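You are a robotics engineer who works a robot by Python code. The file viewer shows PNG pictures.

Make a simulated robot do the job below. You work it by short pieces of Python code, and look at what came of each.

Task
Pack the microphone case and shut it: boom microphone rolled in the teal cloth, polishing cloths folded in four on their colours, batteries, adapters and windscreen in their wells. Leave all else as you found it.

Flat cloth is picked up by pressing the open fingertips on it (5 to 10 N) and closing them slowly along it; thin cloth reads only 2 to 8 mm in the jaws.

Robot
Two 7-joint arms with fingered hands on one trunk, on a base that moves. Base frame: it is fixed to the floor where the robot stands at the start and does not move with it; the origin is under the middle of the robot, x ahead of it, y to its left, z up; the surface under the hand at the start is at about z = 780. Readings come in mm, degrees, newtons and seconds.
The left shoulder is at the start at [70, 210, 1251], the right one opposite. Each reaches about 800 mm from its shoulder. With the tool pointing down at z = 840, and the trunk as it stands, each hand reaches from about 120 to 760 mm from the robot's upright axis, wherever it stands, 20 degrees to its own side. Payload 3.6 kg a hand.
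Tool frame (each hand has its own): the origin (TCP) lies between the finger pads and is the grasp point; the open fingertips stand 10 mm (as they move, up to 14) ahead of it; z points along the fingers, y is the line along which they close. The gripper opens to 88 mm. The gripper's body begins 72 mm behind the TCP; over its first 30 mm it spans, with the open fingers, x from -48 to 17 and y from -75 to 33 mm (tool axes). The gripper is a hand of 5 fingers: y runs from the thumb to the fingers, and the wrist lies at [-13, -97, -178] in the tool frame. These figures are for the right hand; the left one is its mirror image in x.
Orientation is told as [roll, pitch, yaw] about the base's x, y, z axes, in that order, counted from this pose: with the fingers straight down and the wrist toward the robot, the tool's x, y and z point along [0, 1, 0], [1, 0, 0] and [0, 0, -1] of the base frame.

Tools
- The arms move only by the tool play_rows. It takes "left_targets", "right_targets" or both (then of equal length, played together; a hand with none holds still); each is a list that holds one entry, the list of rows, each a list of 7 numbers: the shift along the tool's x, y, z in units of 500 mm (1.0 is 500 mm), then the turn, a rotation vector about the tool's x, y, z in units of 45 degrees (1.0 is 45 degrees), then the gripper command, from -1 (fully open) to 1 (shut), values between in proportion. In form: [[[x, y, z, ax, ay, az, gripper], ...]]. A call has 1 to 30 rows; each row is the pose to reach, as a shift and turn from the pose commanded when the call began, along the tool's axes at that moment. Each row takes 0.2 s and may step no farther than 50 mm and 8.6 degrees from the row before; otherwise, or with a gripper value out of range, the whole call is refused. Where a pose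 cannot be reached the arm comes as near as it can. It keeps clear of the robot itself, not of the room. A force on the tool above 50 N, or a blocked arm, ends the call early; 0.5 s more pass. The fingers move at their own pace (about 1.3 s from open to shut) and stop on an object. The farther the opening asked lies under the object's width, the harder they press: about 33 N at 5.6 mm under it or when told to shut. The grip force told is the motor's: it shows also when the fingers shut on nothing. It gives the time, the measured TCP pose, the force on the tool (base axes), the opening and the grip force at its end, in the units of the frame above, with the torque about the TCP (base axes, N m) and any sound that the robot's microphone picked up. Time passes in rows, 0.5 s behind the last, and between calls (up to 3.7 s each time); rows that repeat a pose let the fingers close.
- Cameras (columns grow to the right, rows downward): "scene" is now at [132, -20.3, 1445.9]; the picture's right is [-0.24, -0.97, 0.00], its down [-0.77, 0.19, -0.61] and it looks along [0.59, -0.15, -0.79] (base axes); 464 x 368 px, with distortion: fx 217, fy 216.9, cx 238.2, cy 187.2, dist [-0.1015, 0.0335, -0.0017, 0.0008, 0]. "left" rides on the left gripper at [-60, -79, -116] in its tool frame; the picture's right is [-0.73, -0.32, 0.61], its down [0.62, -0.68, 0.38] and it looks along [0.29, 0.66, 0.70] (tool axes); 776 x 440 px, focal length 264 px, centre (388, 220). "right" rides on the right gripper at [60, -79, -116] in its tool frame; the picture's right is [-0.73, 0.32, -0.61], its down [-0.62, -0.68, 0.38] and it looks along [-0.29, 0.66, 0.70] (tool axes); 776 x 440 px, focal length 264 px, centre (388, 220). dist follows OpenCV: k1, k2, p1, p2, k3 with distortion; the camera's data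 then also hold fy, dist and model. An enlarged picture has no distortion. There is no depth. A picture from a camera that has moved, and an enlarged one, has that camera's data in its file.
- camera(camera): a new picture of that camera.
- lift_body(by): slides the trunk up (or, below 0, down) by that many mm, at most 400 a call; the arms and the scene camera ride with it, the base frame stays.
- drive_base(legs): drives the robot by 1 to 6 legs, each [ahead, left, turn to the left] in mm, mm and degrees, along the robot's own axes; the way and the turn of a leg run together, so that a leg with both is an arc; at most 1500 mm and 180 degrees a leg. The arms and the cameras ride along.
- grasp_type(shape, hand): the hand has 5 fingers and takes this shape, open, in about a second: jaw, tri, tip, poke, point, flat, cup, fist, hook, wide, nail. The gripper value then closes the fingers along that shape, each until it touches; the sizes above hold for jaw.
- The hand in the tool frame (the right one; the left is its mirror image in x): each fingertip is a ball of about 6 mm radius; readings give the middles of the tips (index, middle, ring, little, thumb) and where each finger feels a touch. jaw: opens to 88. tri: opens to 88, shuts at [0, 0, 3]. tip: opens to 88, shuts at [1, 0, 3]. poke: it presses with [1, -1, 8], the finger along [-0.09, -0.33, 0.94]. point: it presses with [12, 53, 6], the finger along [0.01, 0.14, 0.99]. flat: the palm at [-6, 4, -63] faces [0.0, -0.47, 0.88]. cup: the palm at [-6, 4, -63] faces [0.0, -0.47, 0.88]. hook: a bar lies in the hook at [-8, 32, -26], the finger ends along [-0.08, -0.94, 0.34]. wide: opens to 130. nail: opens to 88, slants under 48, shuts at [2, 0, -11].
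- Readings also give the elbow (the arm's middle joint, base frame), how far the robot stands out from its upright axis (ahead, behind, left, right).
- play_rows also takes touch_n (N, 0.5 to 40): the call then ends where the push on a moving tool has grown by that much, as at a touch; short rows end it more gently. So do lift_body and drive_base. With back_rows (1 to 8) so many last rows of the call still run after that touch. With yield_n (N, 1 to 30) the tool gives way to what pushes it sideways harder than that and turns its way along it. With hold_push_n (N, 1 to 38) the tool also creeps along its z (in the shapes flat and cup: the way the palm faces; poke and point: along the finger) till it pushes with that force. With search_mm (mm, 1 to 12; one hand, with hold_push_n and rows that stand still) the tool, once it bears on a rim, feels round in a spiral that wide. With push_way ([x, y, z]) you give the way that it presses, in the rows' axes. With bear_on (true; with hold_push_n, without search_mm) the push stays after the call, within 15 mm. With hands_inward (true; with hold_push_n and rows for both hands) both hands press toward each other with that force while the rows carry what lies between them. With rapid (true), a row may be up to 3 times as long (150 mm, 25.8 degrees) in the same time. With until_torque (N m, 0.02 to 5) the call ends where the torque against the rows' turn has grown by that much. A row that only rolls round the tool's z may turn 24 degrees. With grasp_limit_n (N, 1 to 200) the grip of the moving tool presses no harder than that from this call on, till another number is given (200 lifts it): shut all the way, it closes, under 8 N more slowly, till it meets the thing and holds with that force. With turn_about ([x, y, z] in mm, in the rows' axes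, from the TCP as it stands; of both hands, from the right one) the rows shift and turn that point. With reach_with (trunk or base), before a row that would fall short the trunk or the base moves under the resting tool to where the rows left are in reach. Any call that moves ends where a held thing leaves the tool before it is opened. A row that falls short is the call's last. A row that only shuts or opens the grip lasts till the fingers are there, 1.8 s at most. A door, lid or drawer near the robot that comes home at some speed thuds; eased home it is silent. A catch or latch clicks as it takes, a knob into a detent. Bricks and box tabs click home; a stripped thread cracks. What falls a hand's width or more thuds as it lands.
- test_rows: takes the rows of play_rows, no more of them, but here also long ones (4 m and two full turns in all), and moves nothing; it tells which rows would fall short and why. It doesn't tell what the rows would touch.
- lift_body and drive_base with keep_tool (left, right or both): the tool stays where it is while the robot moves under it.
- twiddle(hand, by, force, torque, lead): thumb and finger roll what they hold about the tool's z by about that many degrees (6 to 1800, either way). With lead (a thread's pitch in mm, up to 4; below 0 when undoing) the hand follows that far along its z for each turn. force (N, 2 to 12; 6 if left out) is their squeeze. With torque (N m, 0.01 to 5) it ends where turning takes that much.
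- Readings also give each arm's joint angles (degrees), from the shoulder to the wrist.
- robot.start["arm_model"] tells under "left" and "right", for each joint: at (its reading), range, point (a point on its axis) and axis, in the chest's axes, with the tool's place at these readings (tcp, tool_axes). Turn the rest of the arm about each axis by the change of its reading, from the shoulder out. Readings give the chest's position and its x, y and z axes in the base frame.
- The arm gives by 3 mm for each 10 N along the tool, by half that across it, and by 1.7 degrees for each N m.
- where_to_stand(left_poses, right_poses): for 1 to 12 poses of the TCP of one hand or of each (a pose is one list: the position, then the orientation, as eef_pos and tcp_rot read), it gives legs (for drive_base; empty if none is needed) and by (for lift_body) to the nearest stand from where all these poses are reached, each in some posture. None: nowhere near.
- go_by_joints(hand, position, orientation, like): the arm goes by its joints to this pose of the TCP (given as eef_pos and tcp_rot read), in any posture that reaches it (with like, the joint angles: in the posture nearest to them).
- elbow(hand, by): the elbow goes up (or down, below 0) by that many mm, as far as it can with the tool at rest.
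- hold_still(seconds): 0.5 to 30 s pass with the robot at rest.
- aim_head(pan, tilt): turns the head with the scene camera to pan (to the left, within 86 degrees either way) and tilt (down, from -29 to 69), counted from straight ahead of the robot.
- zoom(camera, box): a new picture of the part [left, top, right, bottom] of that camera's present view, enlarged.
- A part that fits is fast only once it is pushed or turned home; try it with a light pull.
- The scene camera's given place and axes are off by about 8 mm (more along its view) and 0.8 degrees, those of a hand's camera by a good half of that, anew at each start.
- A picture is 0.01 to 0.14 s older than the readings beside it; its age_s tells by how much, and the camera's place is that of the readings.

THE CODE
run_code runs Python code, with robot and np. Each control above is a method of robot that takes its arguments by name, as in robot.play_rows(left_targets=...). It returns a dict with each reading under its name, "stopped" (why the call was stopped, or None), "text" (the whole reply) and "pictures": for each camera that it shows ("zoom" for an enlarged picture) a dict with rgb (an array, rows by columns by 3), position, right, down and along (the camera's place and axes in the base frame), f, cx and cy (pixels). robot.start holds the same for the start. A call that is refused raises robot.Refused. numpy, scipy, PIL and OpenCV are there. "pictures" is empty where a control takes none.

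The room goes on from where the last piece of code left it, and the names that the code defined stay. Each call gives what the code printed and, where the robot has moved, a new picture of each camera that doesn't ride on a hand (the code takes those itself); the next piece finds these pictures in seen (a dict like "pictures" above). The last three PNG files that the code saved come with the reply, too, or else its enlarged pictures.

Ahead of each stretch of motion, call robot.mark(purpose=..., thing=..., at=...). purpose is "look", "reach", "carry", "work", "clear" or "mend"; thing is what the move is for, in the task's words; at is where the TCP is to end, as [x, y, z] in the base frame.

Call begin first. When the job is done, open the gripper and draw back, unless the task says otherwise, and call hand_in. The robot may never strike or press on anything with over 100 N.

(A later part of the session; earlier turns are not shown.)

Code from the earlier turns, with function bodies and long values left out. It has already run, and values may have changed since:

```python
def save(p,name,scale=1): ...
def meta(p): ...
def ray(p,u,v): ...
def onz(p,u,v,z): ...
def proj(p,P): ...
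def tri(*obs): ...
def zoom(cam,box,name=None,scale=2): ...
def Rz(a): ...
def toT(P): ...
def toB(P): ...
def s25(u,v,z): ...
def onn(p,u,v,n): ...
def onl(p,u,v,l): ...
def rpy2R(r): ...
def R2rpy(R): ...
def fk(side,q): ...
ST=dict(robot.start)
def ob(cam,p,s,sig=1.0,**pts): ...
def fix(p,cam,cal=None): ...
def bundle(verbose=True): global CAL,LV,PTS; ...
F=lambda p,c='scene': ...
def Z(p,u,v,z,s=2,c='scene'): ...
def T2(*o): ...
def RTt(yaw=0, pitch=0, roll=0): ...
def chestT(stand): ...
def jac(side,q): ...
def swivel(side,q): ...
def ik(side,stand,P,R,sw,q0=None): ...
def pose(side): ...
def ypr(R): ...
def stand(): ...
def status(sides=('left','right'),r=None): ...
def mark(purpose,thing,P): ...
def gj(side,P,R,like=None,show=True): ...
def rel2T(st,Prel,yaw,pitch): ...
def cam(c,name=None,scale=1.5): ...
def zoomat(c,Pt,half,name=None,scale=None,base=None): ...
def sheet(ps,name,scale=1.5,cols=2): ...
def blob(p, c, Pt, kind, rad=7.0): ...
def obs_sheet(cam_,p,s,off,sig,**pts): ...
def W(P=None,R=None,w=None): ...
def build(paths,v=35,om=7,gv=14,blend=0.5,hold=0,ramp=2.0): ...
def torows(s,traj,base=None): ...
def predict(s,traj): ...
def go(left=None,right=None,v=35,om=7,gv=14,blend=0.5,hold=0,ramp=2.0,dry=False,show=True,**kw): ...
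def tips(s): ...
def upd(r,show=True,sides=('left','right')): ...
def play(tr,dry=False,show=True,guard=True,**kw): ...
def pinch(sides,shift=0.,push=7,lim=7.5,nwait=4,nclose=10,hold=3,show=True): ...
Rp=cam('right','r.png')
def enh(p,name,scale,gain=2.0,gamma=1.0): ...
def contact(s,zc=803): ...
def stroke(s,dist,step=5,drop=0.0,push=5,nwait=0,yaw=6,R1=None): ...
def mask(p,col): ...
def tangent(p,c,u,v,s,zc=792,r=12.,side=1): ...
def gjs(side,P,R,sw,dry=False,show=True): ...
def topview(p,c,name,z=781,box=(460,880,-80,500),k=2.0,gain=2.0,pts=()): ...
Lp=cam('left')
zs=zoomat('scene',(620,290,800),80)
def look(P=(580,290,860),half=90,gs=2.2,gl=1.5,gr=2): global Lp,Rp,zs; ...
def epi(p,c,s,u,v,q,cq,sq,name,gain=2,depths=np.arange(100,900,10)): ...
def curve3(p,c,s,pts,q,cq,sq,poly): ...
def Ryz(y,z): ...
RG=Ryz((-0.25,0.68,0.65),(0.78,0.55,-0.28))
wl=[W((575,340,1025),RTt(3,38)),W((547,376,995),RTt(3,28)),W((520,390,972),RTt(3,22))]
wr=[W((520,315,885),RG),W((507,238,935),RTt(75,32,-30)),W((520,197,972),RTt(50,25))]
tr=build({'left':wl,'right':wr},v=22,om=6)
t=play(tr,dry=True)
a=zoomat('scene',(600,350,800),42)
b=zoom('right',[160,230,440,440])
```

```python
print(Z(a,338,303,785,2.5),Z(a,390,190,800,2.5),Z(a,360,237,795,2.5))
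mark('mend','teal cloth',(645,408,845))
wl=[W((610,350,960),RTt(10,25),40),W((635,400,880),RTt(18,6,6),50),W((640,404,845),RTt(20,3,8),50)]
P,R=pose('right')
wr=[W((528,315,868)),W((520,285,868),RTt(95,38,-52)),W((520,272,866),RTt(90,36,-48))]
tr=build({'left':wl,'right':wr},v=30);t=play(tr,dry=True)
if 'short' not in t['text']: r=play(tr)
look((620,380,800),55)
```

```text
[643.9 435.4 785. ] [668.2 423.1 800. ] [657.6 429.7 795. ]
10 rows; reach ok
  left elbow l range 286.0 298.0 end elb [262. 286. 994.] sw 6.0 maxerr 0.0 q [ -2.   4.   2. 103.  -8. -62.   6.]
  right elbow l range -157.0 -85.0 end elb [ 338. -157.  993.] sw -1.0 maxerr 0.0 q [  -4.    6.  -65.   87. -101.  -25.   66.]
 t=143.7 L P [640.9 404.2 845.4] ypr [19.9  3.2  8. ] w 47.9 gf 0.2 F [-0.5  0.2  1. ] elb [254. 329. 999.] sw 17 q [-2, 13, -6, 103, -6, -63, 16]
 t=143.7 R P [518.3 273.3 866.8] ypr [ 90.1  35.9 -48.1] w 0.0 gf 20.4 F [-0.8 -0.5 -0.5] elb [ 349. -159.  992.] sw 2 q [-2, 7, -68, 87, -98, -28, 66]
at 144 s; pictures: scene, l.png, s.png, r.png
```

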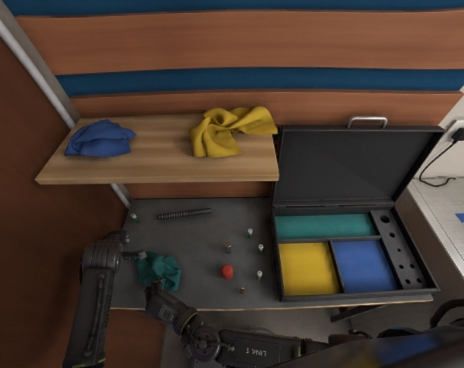

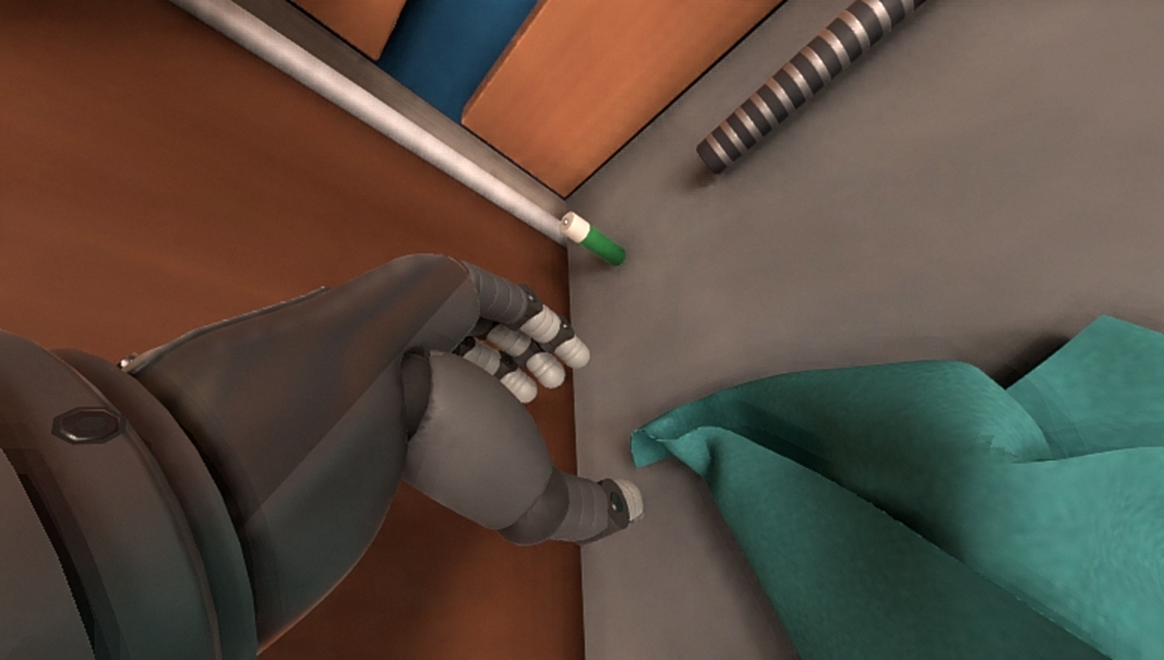

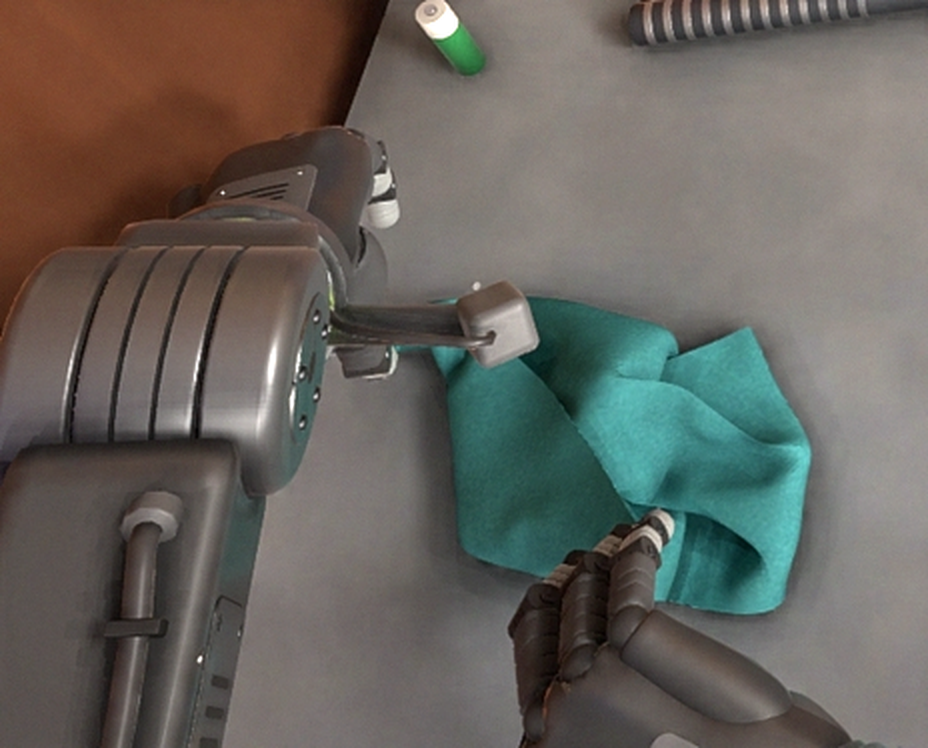

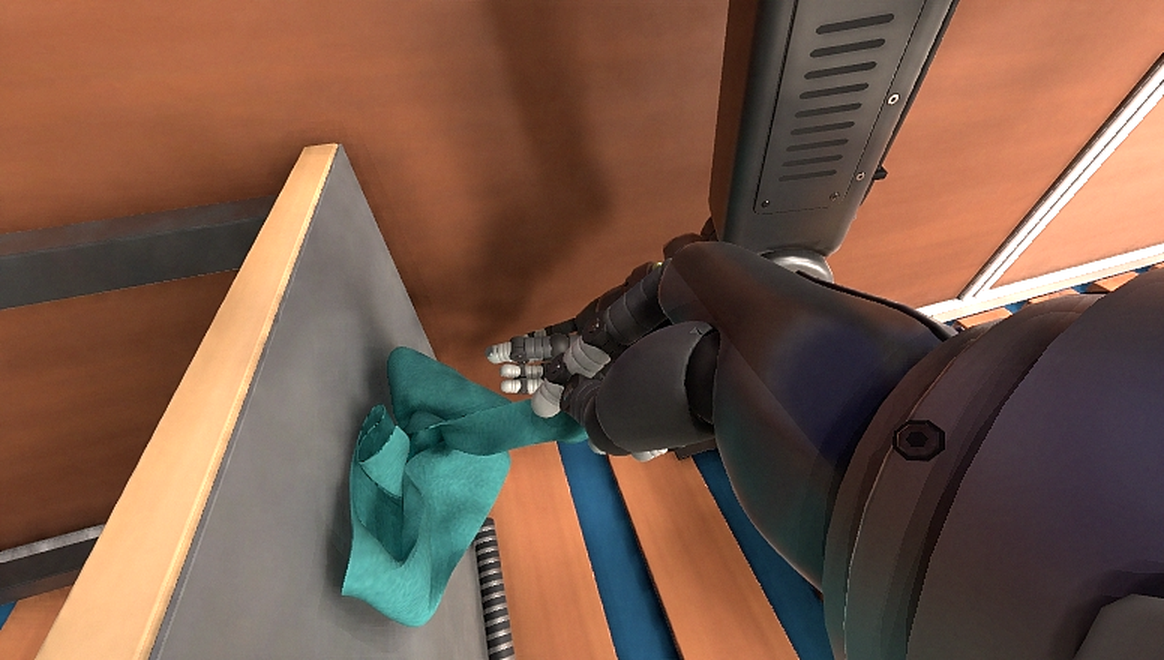

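```python
b=zoom('left',[390,240,540,350]);enh(b,'b.png',1.5,1.6)
for z in(785,795,805): print(z,[Z(Lp,u,v,z,1.5,'left').round() for u,v in[(637,467),(633,432),(680,425),(712,430),(708,475)]])
print(T2((Lp,'left',1.5,712,432),(zs,'scene',2,435,347)))
print(T2((Lp,'left',1.5,975,363),(zs,'scene',2,668,327)),T2((Lp,'left',1.5,1104,316),(zs,'scene',2,750,327)))
```

```text
785 [array([631., 432., 785.]), array([649., 432., 785.]), array([645., 404., 785.]), array([639., 388., 785.]), array([621., 395., 785.])]
795 [array([629., 424., 795.]), array([645., 424., 795.]), array([642., 398., 795.]), array([636., 383., 795.]), array([619., 389., 795.])]
805 [array([626., 417., 805.]), array([642., 417., 805.]), array([638., 392., 805.]), array([633., 378., 805.]), array([617., 384., 805.])]
(array([678.5, 464.1, 655.8]), [8.7, 8.7])
(array([628.4, 300.2, 813. ]), [0.0, 0.0]) (array([636.4, 273.1, 792.9]), [0.7, 0.7])
at 144 s; pictures: b.png
```

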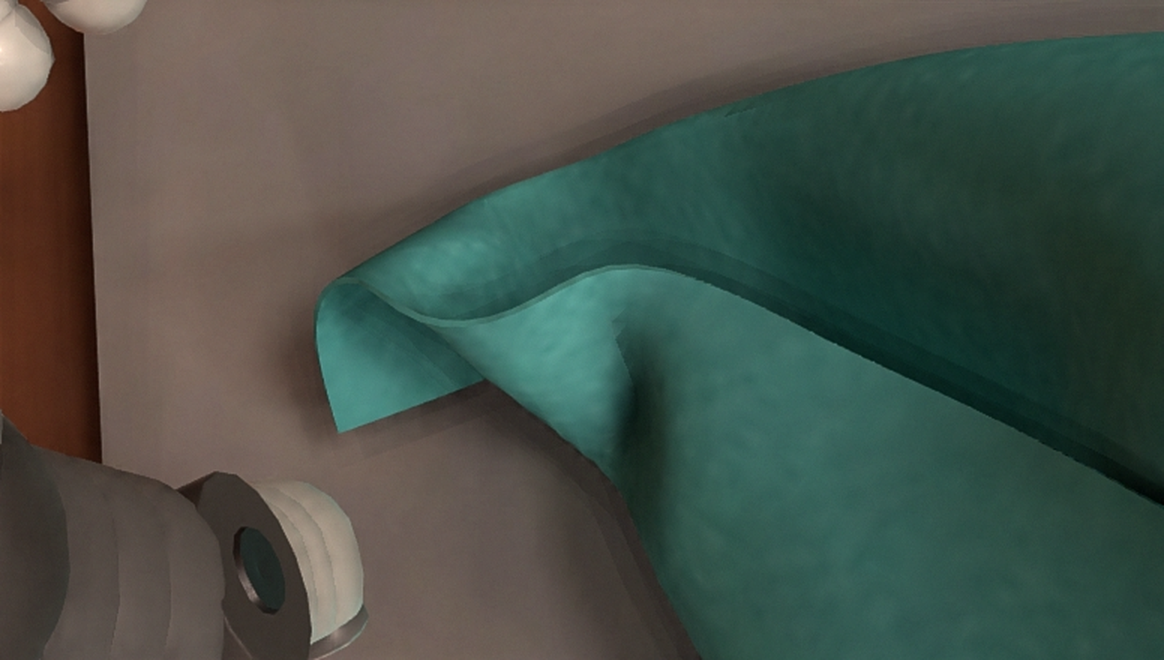

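```python
mark('mend','teal cloth',(638,411,792))
go(left=[W((638,411,815),RTt(10,1,6),46),W((638,411,792.5),None,46)],v=[16,10],show=False)
r=go(left=[W(None,None,0)],gv=46,hold=7,grasp_limit_n=9)
print(ST['left_fingertips'])
b=zoom('left',[300,190,520,340]);enh(b,'b.png',1.5,1.6)
```

```text
extra {'left_mean force': [0.08, 0.06, 0.11], 'right_mean force': [0.04, 0.11, 0.05]}
 t=149.1 L P [639.5 410.  792.2] ypr [10.2  1.   6. ] w 0.0 gf 8.6 F [-0.2  0.6  0.4] elb [ 252.  352. 1007.] sw 26 q [-1, 18, -8, 92, 7, -51, 8]
[[-3.7, 3.5, 3.6], [9.0, 0.5, 4.0], [24.0, -0.6, -0.4], [35.2, 0.1, -10.4], [0.1, -5.5, 3.2]]
at 149 s; pictures: scene, b.png
```

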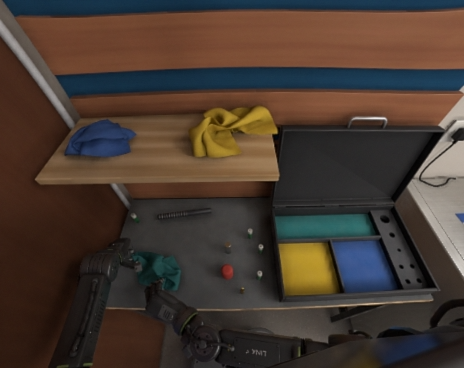

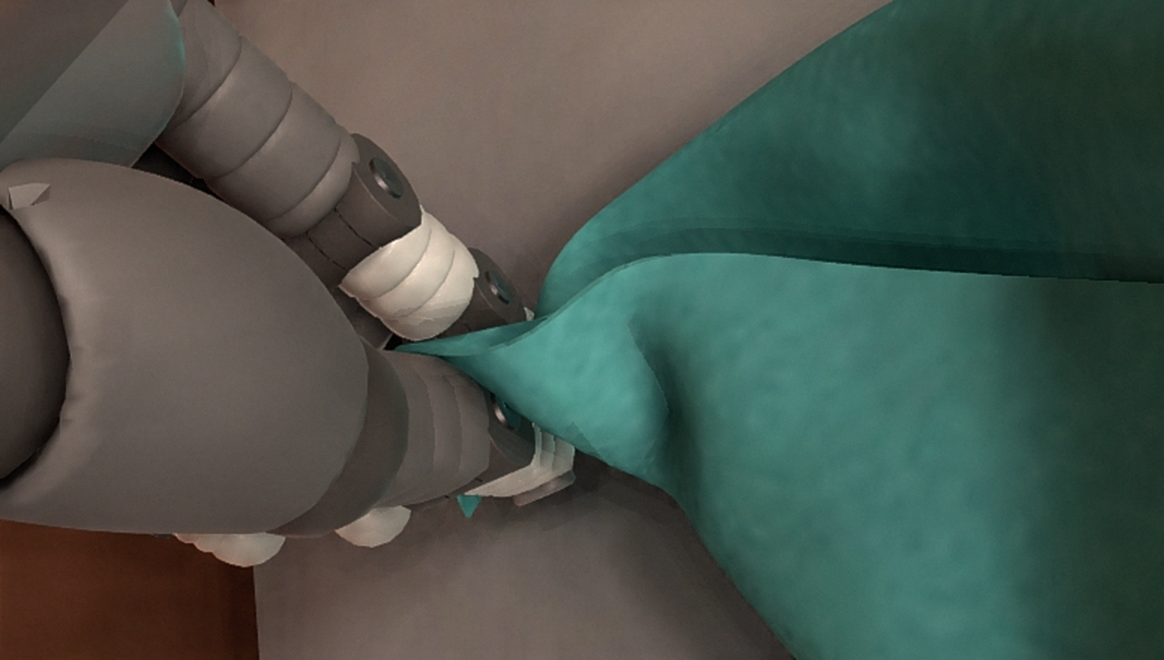

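```python
wl=[W((628,400,830),RTt(10,5,4)),W((575,385,915),RTt(8,15)),W((525,385,972),RTt(6,22))]
wr=[W((520,262,882),RTt(86,35,-43)),W((520,222,935),RTt(66,30,-20)),W((525,195,972),RTt(50,25))]
tr=build({'left':wl,'right':wr},v=24,om=6);t=play(tr,dry=True)
if 'short' not in t['text']:
    mark('mend','teal cloth',(525,385,1067))
    r=play(tr)
    if not r['stopped']: upd(robot.lift_body(by=95))
look((520,300,950),110)
```

```text
12 rows; reach ok
  left elbow l range 355.0 373.0 end elb [  76.  373. 1072.] sw 49.0 maxerr 0.0 q [-38.  28.  12. 140.  21. -42.  10.]
  right elbow l range -197.0 -161.0 end elb [ 335. -197.  996.] sw 2.0 maxerr 0.0 q [ -7.  13. -55. 129. -20. -56.  22.]
 t=152.1 L P [523.3 385.9 973.5] ypr [ 5.8 22.  -0. ] w 0.0 gf 9.6 F [ 0.8 -0.1 -0.2] elb [  77.  374. 1074.] sw 49 q [-39, 28, 12, 140, 21, -42, 10]
 t=152.1 R P [526.1 194.8 972.7] ypr [50.1 24.9  0.1] w 0.0 gf 20.1 F [-0.1 -0.1  0.3] elb [ 338. -199.  997.] sw 3 q [-6, 13, -56, 129, -20, -56, 22]
 t=153.8 L P [ 522.   386.4 1066.3] ypr [ 5.8 22.  -0. ] w 0.0 gf 8.7 F [ 1.3  0.  -1.5] elb [  75.  374. 1170.] sw 49 q [-39, 28, 12, 140, 21, -42, 10]
 t=153.8 R P [ 525.1  193.9 1066.9] ypr [50.1 24.9  0. ] w 0.0 gf 19.8 F [-0.9  0.7 -0.2] elb [ 340. -200. 1090.] sw 3 q [-6, 13, -56, 129, -20, -56, 23]
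at 156 s; pictures: scene, l.png, s.png, r.png
```

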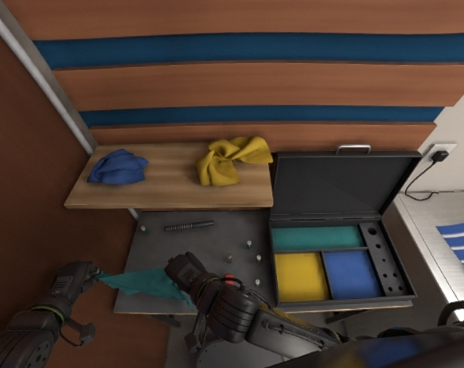

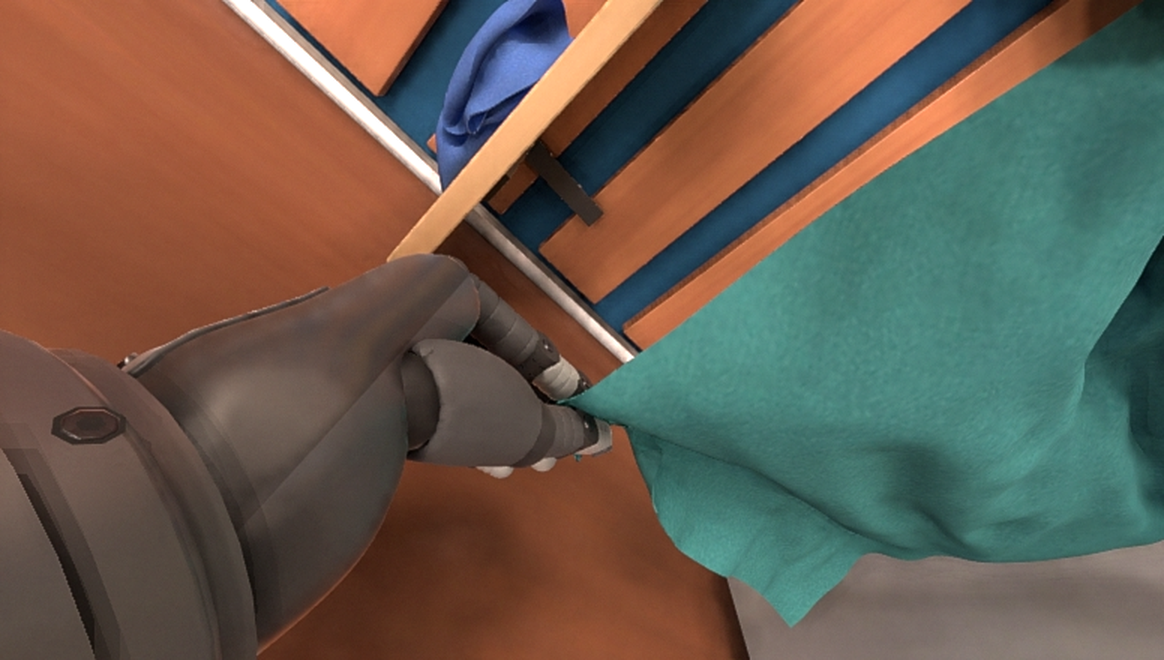

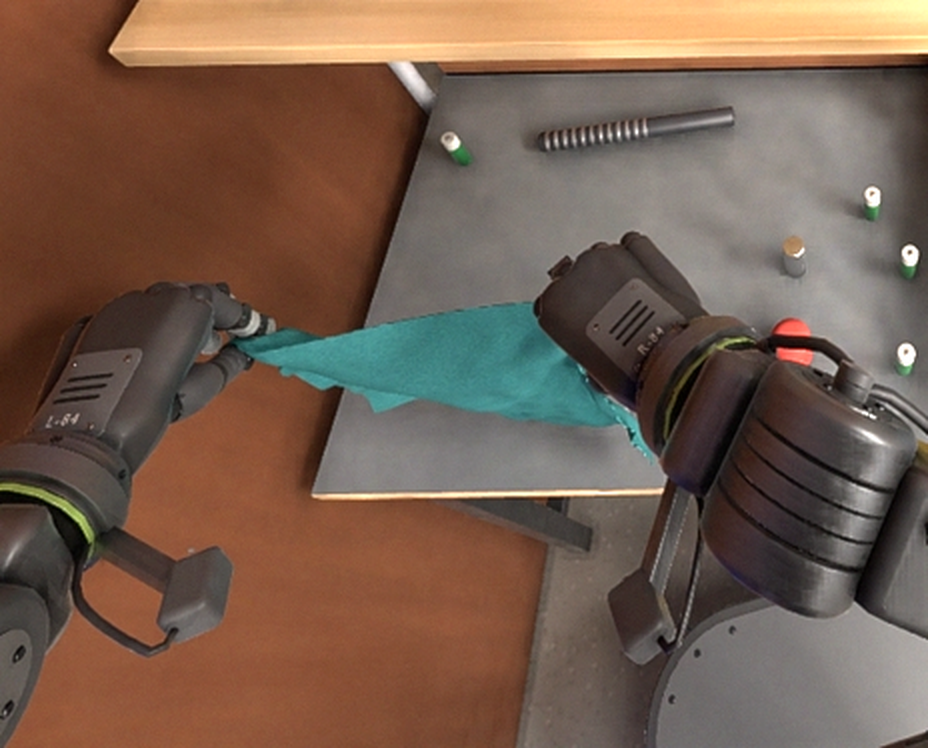

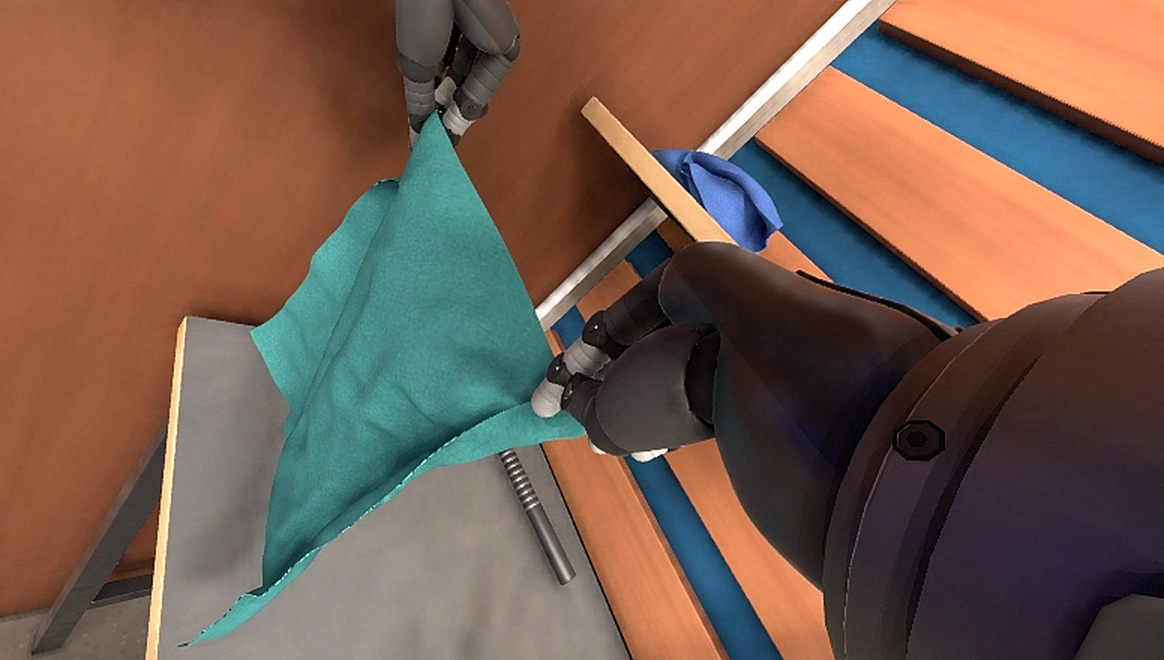

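```python
print('B',T2((Lp,'left',1.5,792,627),(Rp,'right',1.5,252,332),(zs,'scene',2,376,411)))
print('C',T2((Rp,'right',1.5,180,645),(zs,'scene',2,657,464)))
print(curve3(Rp,'right',1.5,[(440,115),(470,185),(505,255),(545,335)],Lp,'left',1.5,[(570,398),(750,270),(950,130),(1140,5)]))
print(curve3(Lp,'left',1.5,[(792,627),(860,560),(1000,562),(1160,535)],Rp,'right',1.5,[(252,332),(290,405),(272,490),(262,585)]))
```

```text
B (array([517.8, 423.7, 834. ]), [5.7, 12.8, 7.1])
C (array([495.4, 217.3, 747. ]), [8.0, 8.0])
[[ 497.2  352.3 1092.2    0. ]
 [ 532.5  350.2 1069.3    0. ]
 [ 539.3  294.6 1065.     0. ]
 [ 521.4  224.5 1074.6    0.1]]
[[561.6 461.  725.2   0.1]
 [545.9 369.  812.9  16.9]
 [501.7 306.7 898.2   0.3]
 [483.5 268.4 935.5   0. ]]
at 156 s; pictures: none, as the robot has not moved
```

```python
look((520,300,950),110)
```

```text
at 158 s; pictures: l.png, s.png, r.png
```

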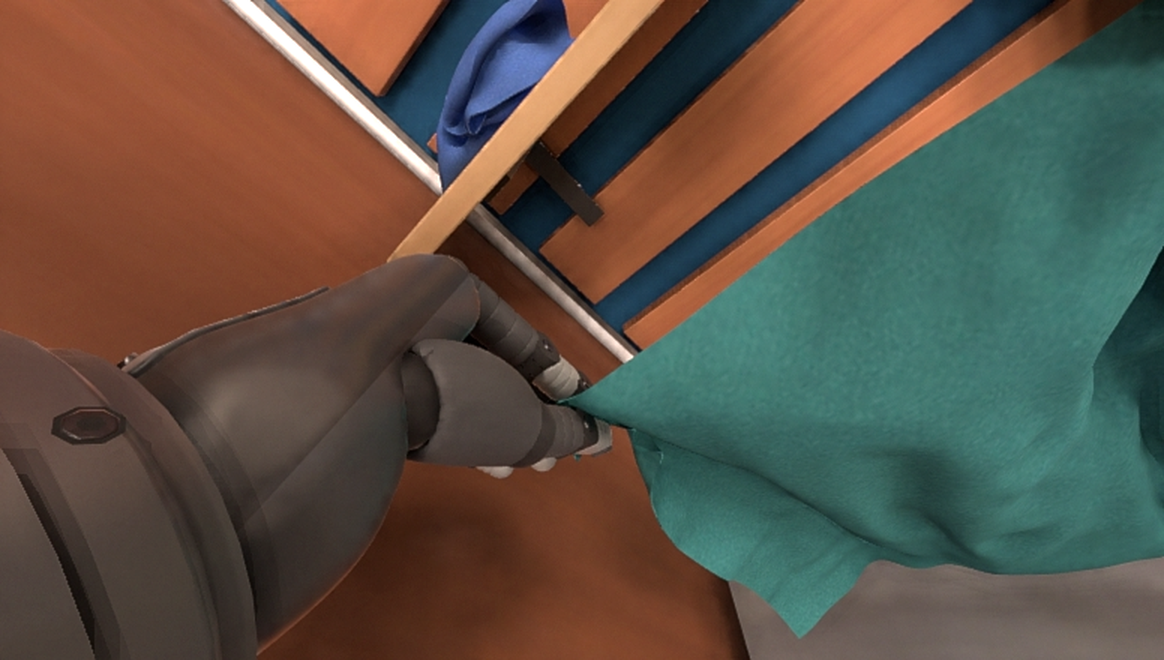

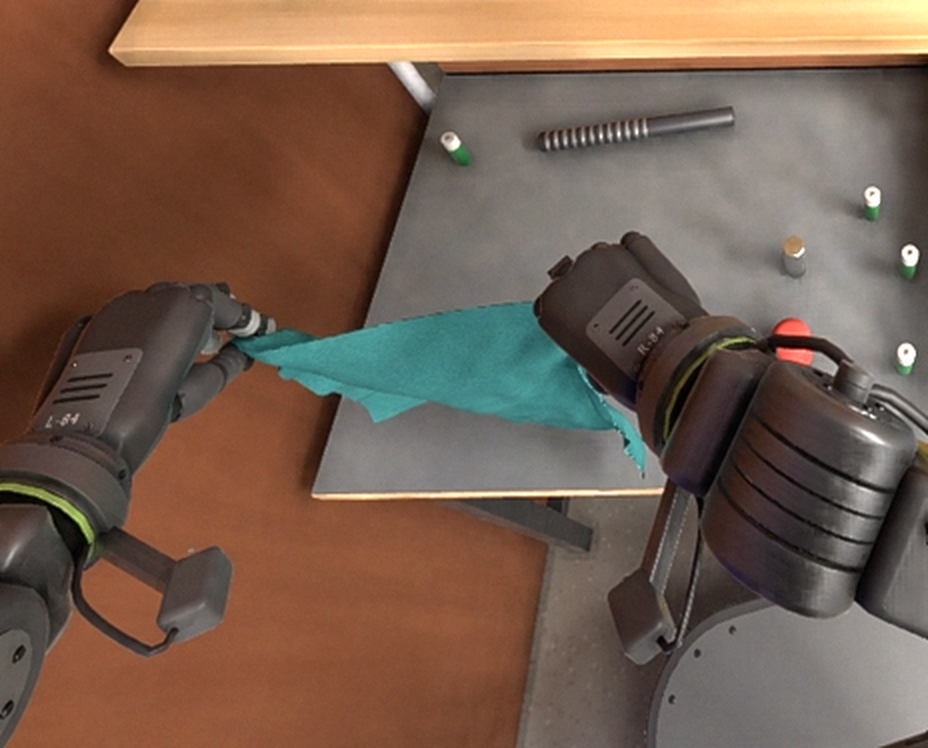

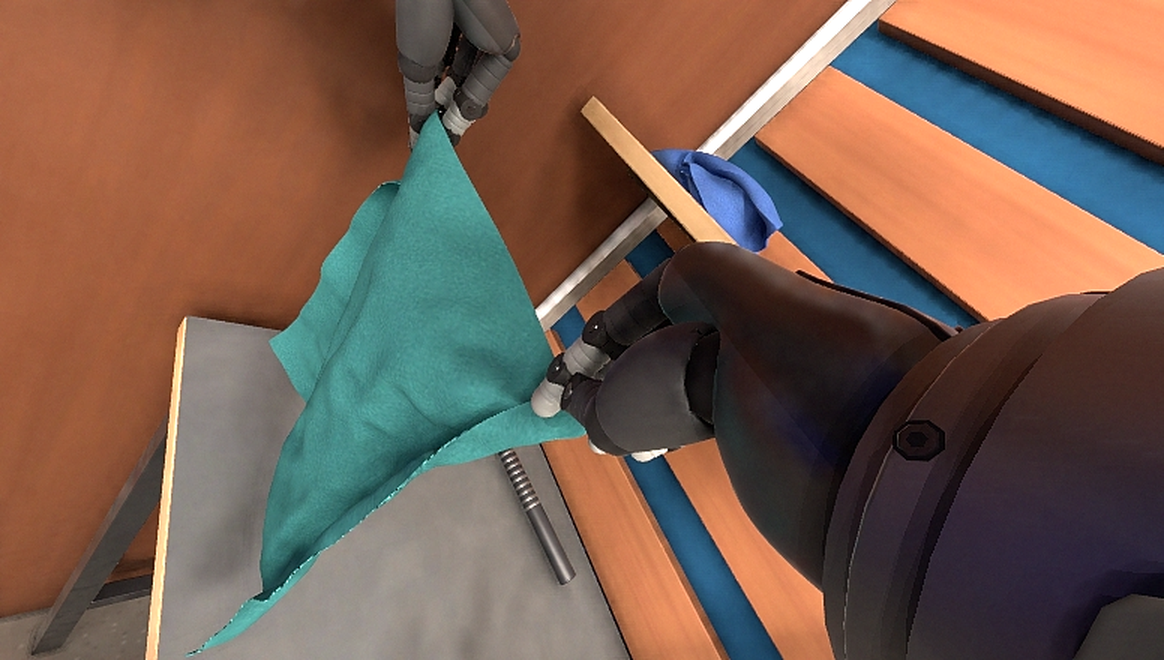

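```python
HP=np.array([[x,y,z] for x in(-48,20) for y,z in[(55,-10),(55,-50),(33,-102),(-75,-102),(0,-135)]]+[[60,-79,-116]])
def handpts(s,P,R,w=0):
    pts=HP.copy().astype(float)
    if s=='left': pts[:,0]*=-1
    wr=np.array([13 if s=='left' else -13,-97,-178.]);return P+pts@R.T,P+R@wr
def shelfgap(tr):
    for s in tr:
        g=1e9
        for P,R,w in tr[s]:
            pts,wr=handpts(s,P,R)
            for X,r in [(p,0) for p in pts]+[(wr,60)]:
                d=np.maximum(0,np.maximum(np.array([659,-28,1135])-X,X-np.array([880,490,1158])));g=min(g,np.linalg.norm(d)-r)
        print(' ',s,'shelf gap',round(g),'max l',round(max(max(handpts(s,P,R)[0][:,1].max(),handpts(s,P,R)[1][1]+60) for P,R,w in tr[s])))
wl=[W((600,385,1055),RTt(2,42)),W((690,372,1038),RTt(0,55)),W((738,366,1032),RTt(0,57))]
wr=[W((588,170,1055),RTt(42,42)),W((672,152,1038),RTt(35,52)),W((718,144,1032),RTt(32,55))]
tr=build({'left':wl,'right':wr},v=14,om=5,ramp=4);t=play(tr,dry=True);shelfgap(tr)
```

```text
20 rows; reach ok
  left elbow l range 366.0 374.0 end elb [ 251.  366. 1106.] sw 31.0 maxerr 0.0 q [ -1.  21. -14.  89.  18.  10.   2.]
  right elbow l range -219.0 -116.0 end elb [ 303. -116. 1092.] sw -15.0 maxerr 0.0 q [-12.  -6. -17.  98. -51.   5.  42.]
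  left shelf gap 17 max l 451
  right shelf gap 10 max l 241
at 158 s; pictures: scene
```

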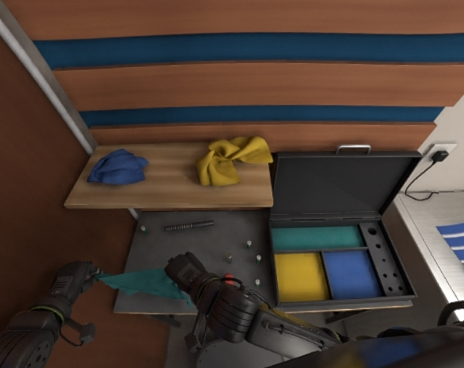

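```python
mark('mend','teal cloth',(738,366,1032))
r=play(tr)
look((680,260,900),110)
```

```text
t=162.8 L P [ 739.4  364.6 1033.7] ypr [ 0.1 57.  -0.4] w 0.0 gf 8.5 F [ 0.4 -1.7 -0.7] elb [ 250.  364. 1104.] sw 31 q [-1, 21, -13, 90, 17, 10, 3]
 t=162.8 R P [ 719.   144.8 1031.7] ypr [31.5 55.   0.4] w 0.0 gf 19.7 F [-0.   2.   0.7] elb [ 300. -116. 1096.] sw -15 q [-12, -6, -17, 98, -49, 5, 40]
at 163 s; pictures: scene, l.png, s.png, r.png
```

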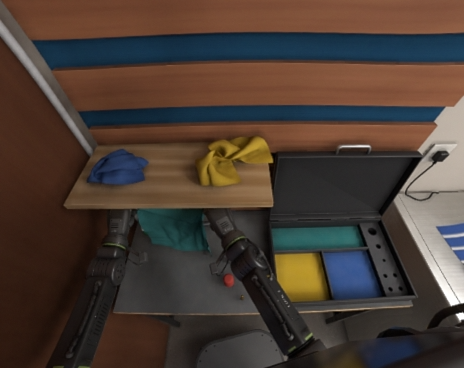

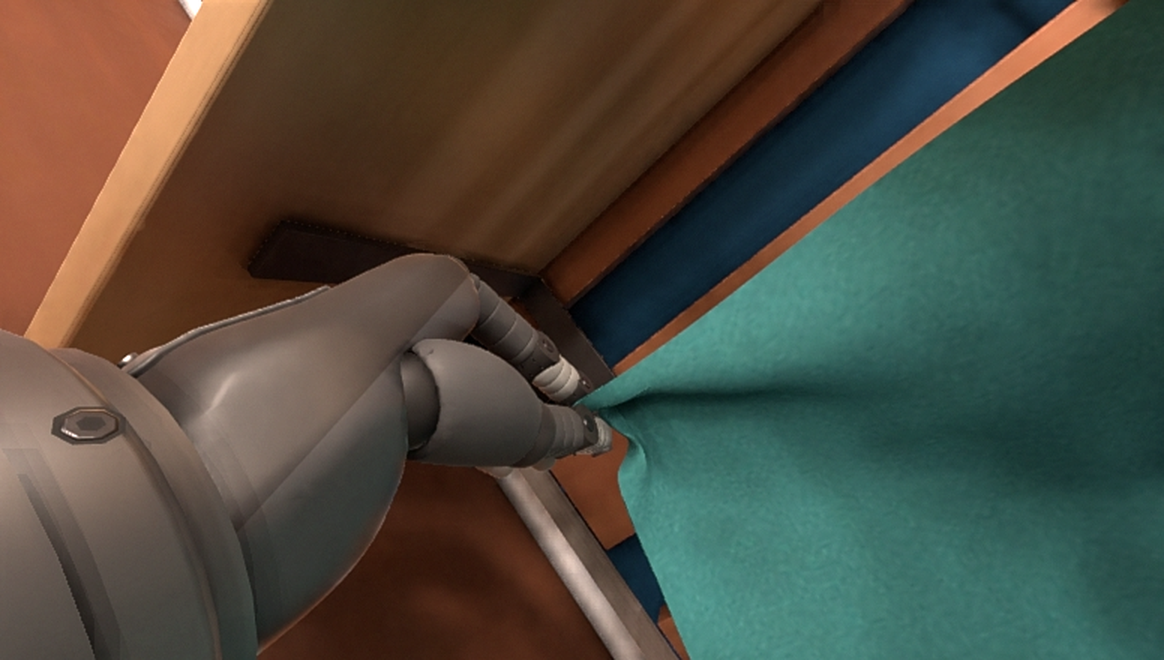

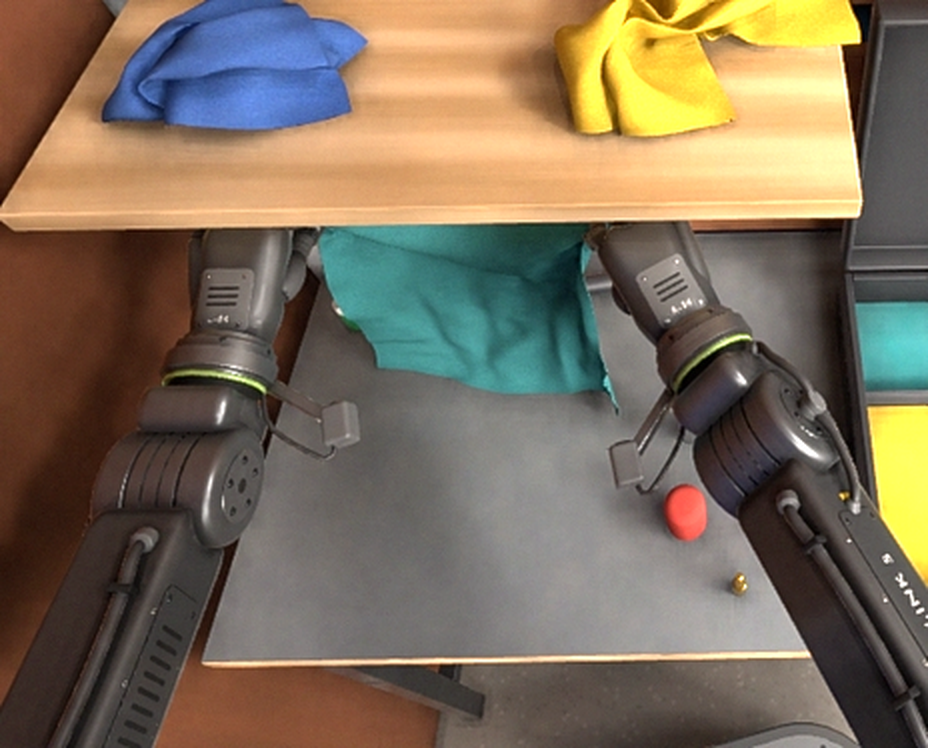

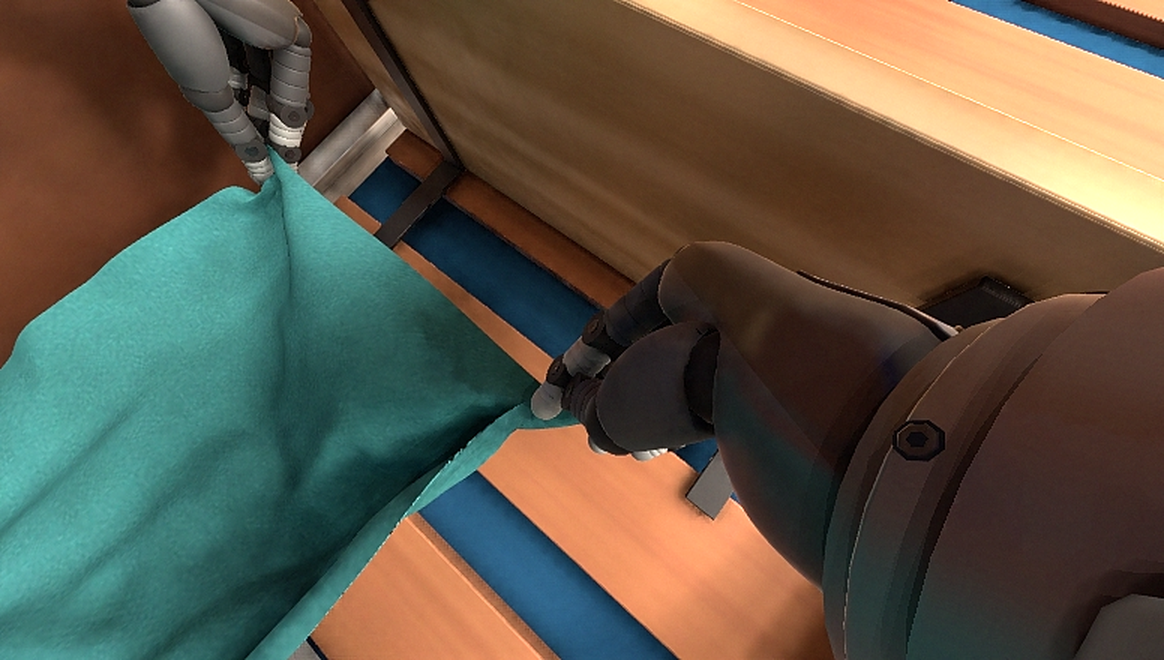

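```python
wl=[W((700,365,1008),RTt(0,53)),W((600,376,912),RTt(0,35)),W((525,384,838),RTt(0,18)),W((486,388,803),RTt(0,10))]
wr=[W((681,152,1007),RTt(32,51)),W((581,163,912),RTt(34,35)),W((507,171,838),RTt(36,18)),W((468,175,803),RTt(38,10))]
tr=build({'left':wl,'right':wr},v=17,om=5,ramp=3);t=play(tr,dry=True);shelfgap(tr)
if 'short' not in t['text']:
    mark('mend','teal cloth',(486,388,803))
    r=play(tr)
look((620,270,790),85)
```

```text
24 rows; reach ok
  left elbow l range 366.0 393.0 end elb [ 130.  393. 1145.] sw 69.0 maxerr 0.0 q [-25.  32. -15.  89.  21. -10.   5.]
  right elbow l range -117.0 -109.0 end elb [ 221. -109. 1117.] sw -48.0 maxerr 0.0 q [-26. -10. -31.  80. -49. -19.  32.]
  left shelf gap 20 max l 461
  right shelf gap 19 max l 223
 t=170.0 L P [486.4 389.3 802. ] ypr [ 0.1 10.1  0.3] w 0.0 gf 8.8 F [ 0.6 -1.6  0.5] elb [ 129.  388. 1145.] sw 68 q [-25, 31, -14, 88, 20, -10, 5]
 t=170.0 R P [466.5 175.  803.5] ypr [37.8  9.9 -0.2] w 0.0 gf 20.7 F [ 0.9  0.6 -0.1] elb [ 292. -163. 1094.] sw -18 q [-14, 4, -54, 80, 128, 35, -119]
at 170 s; pictures: scene, l.png, s.png, r.png
```

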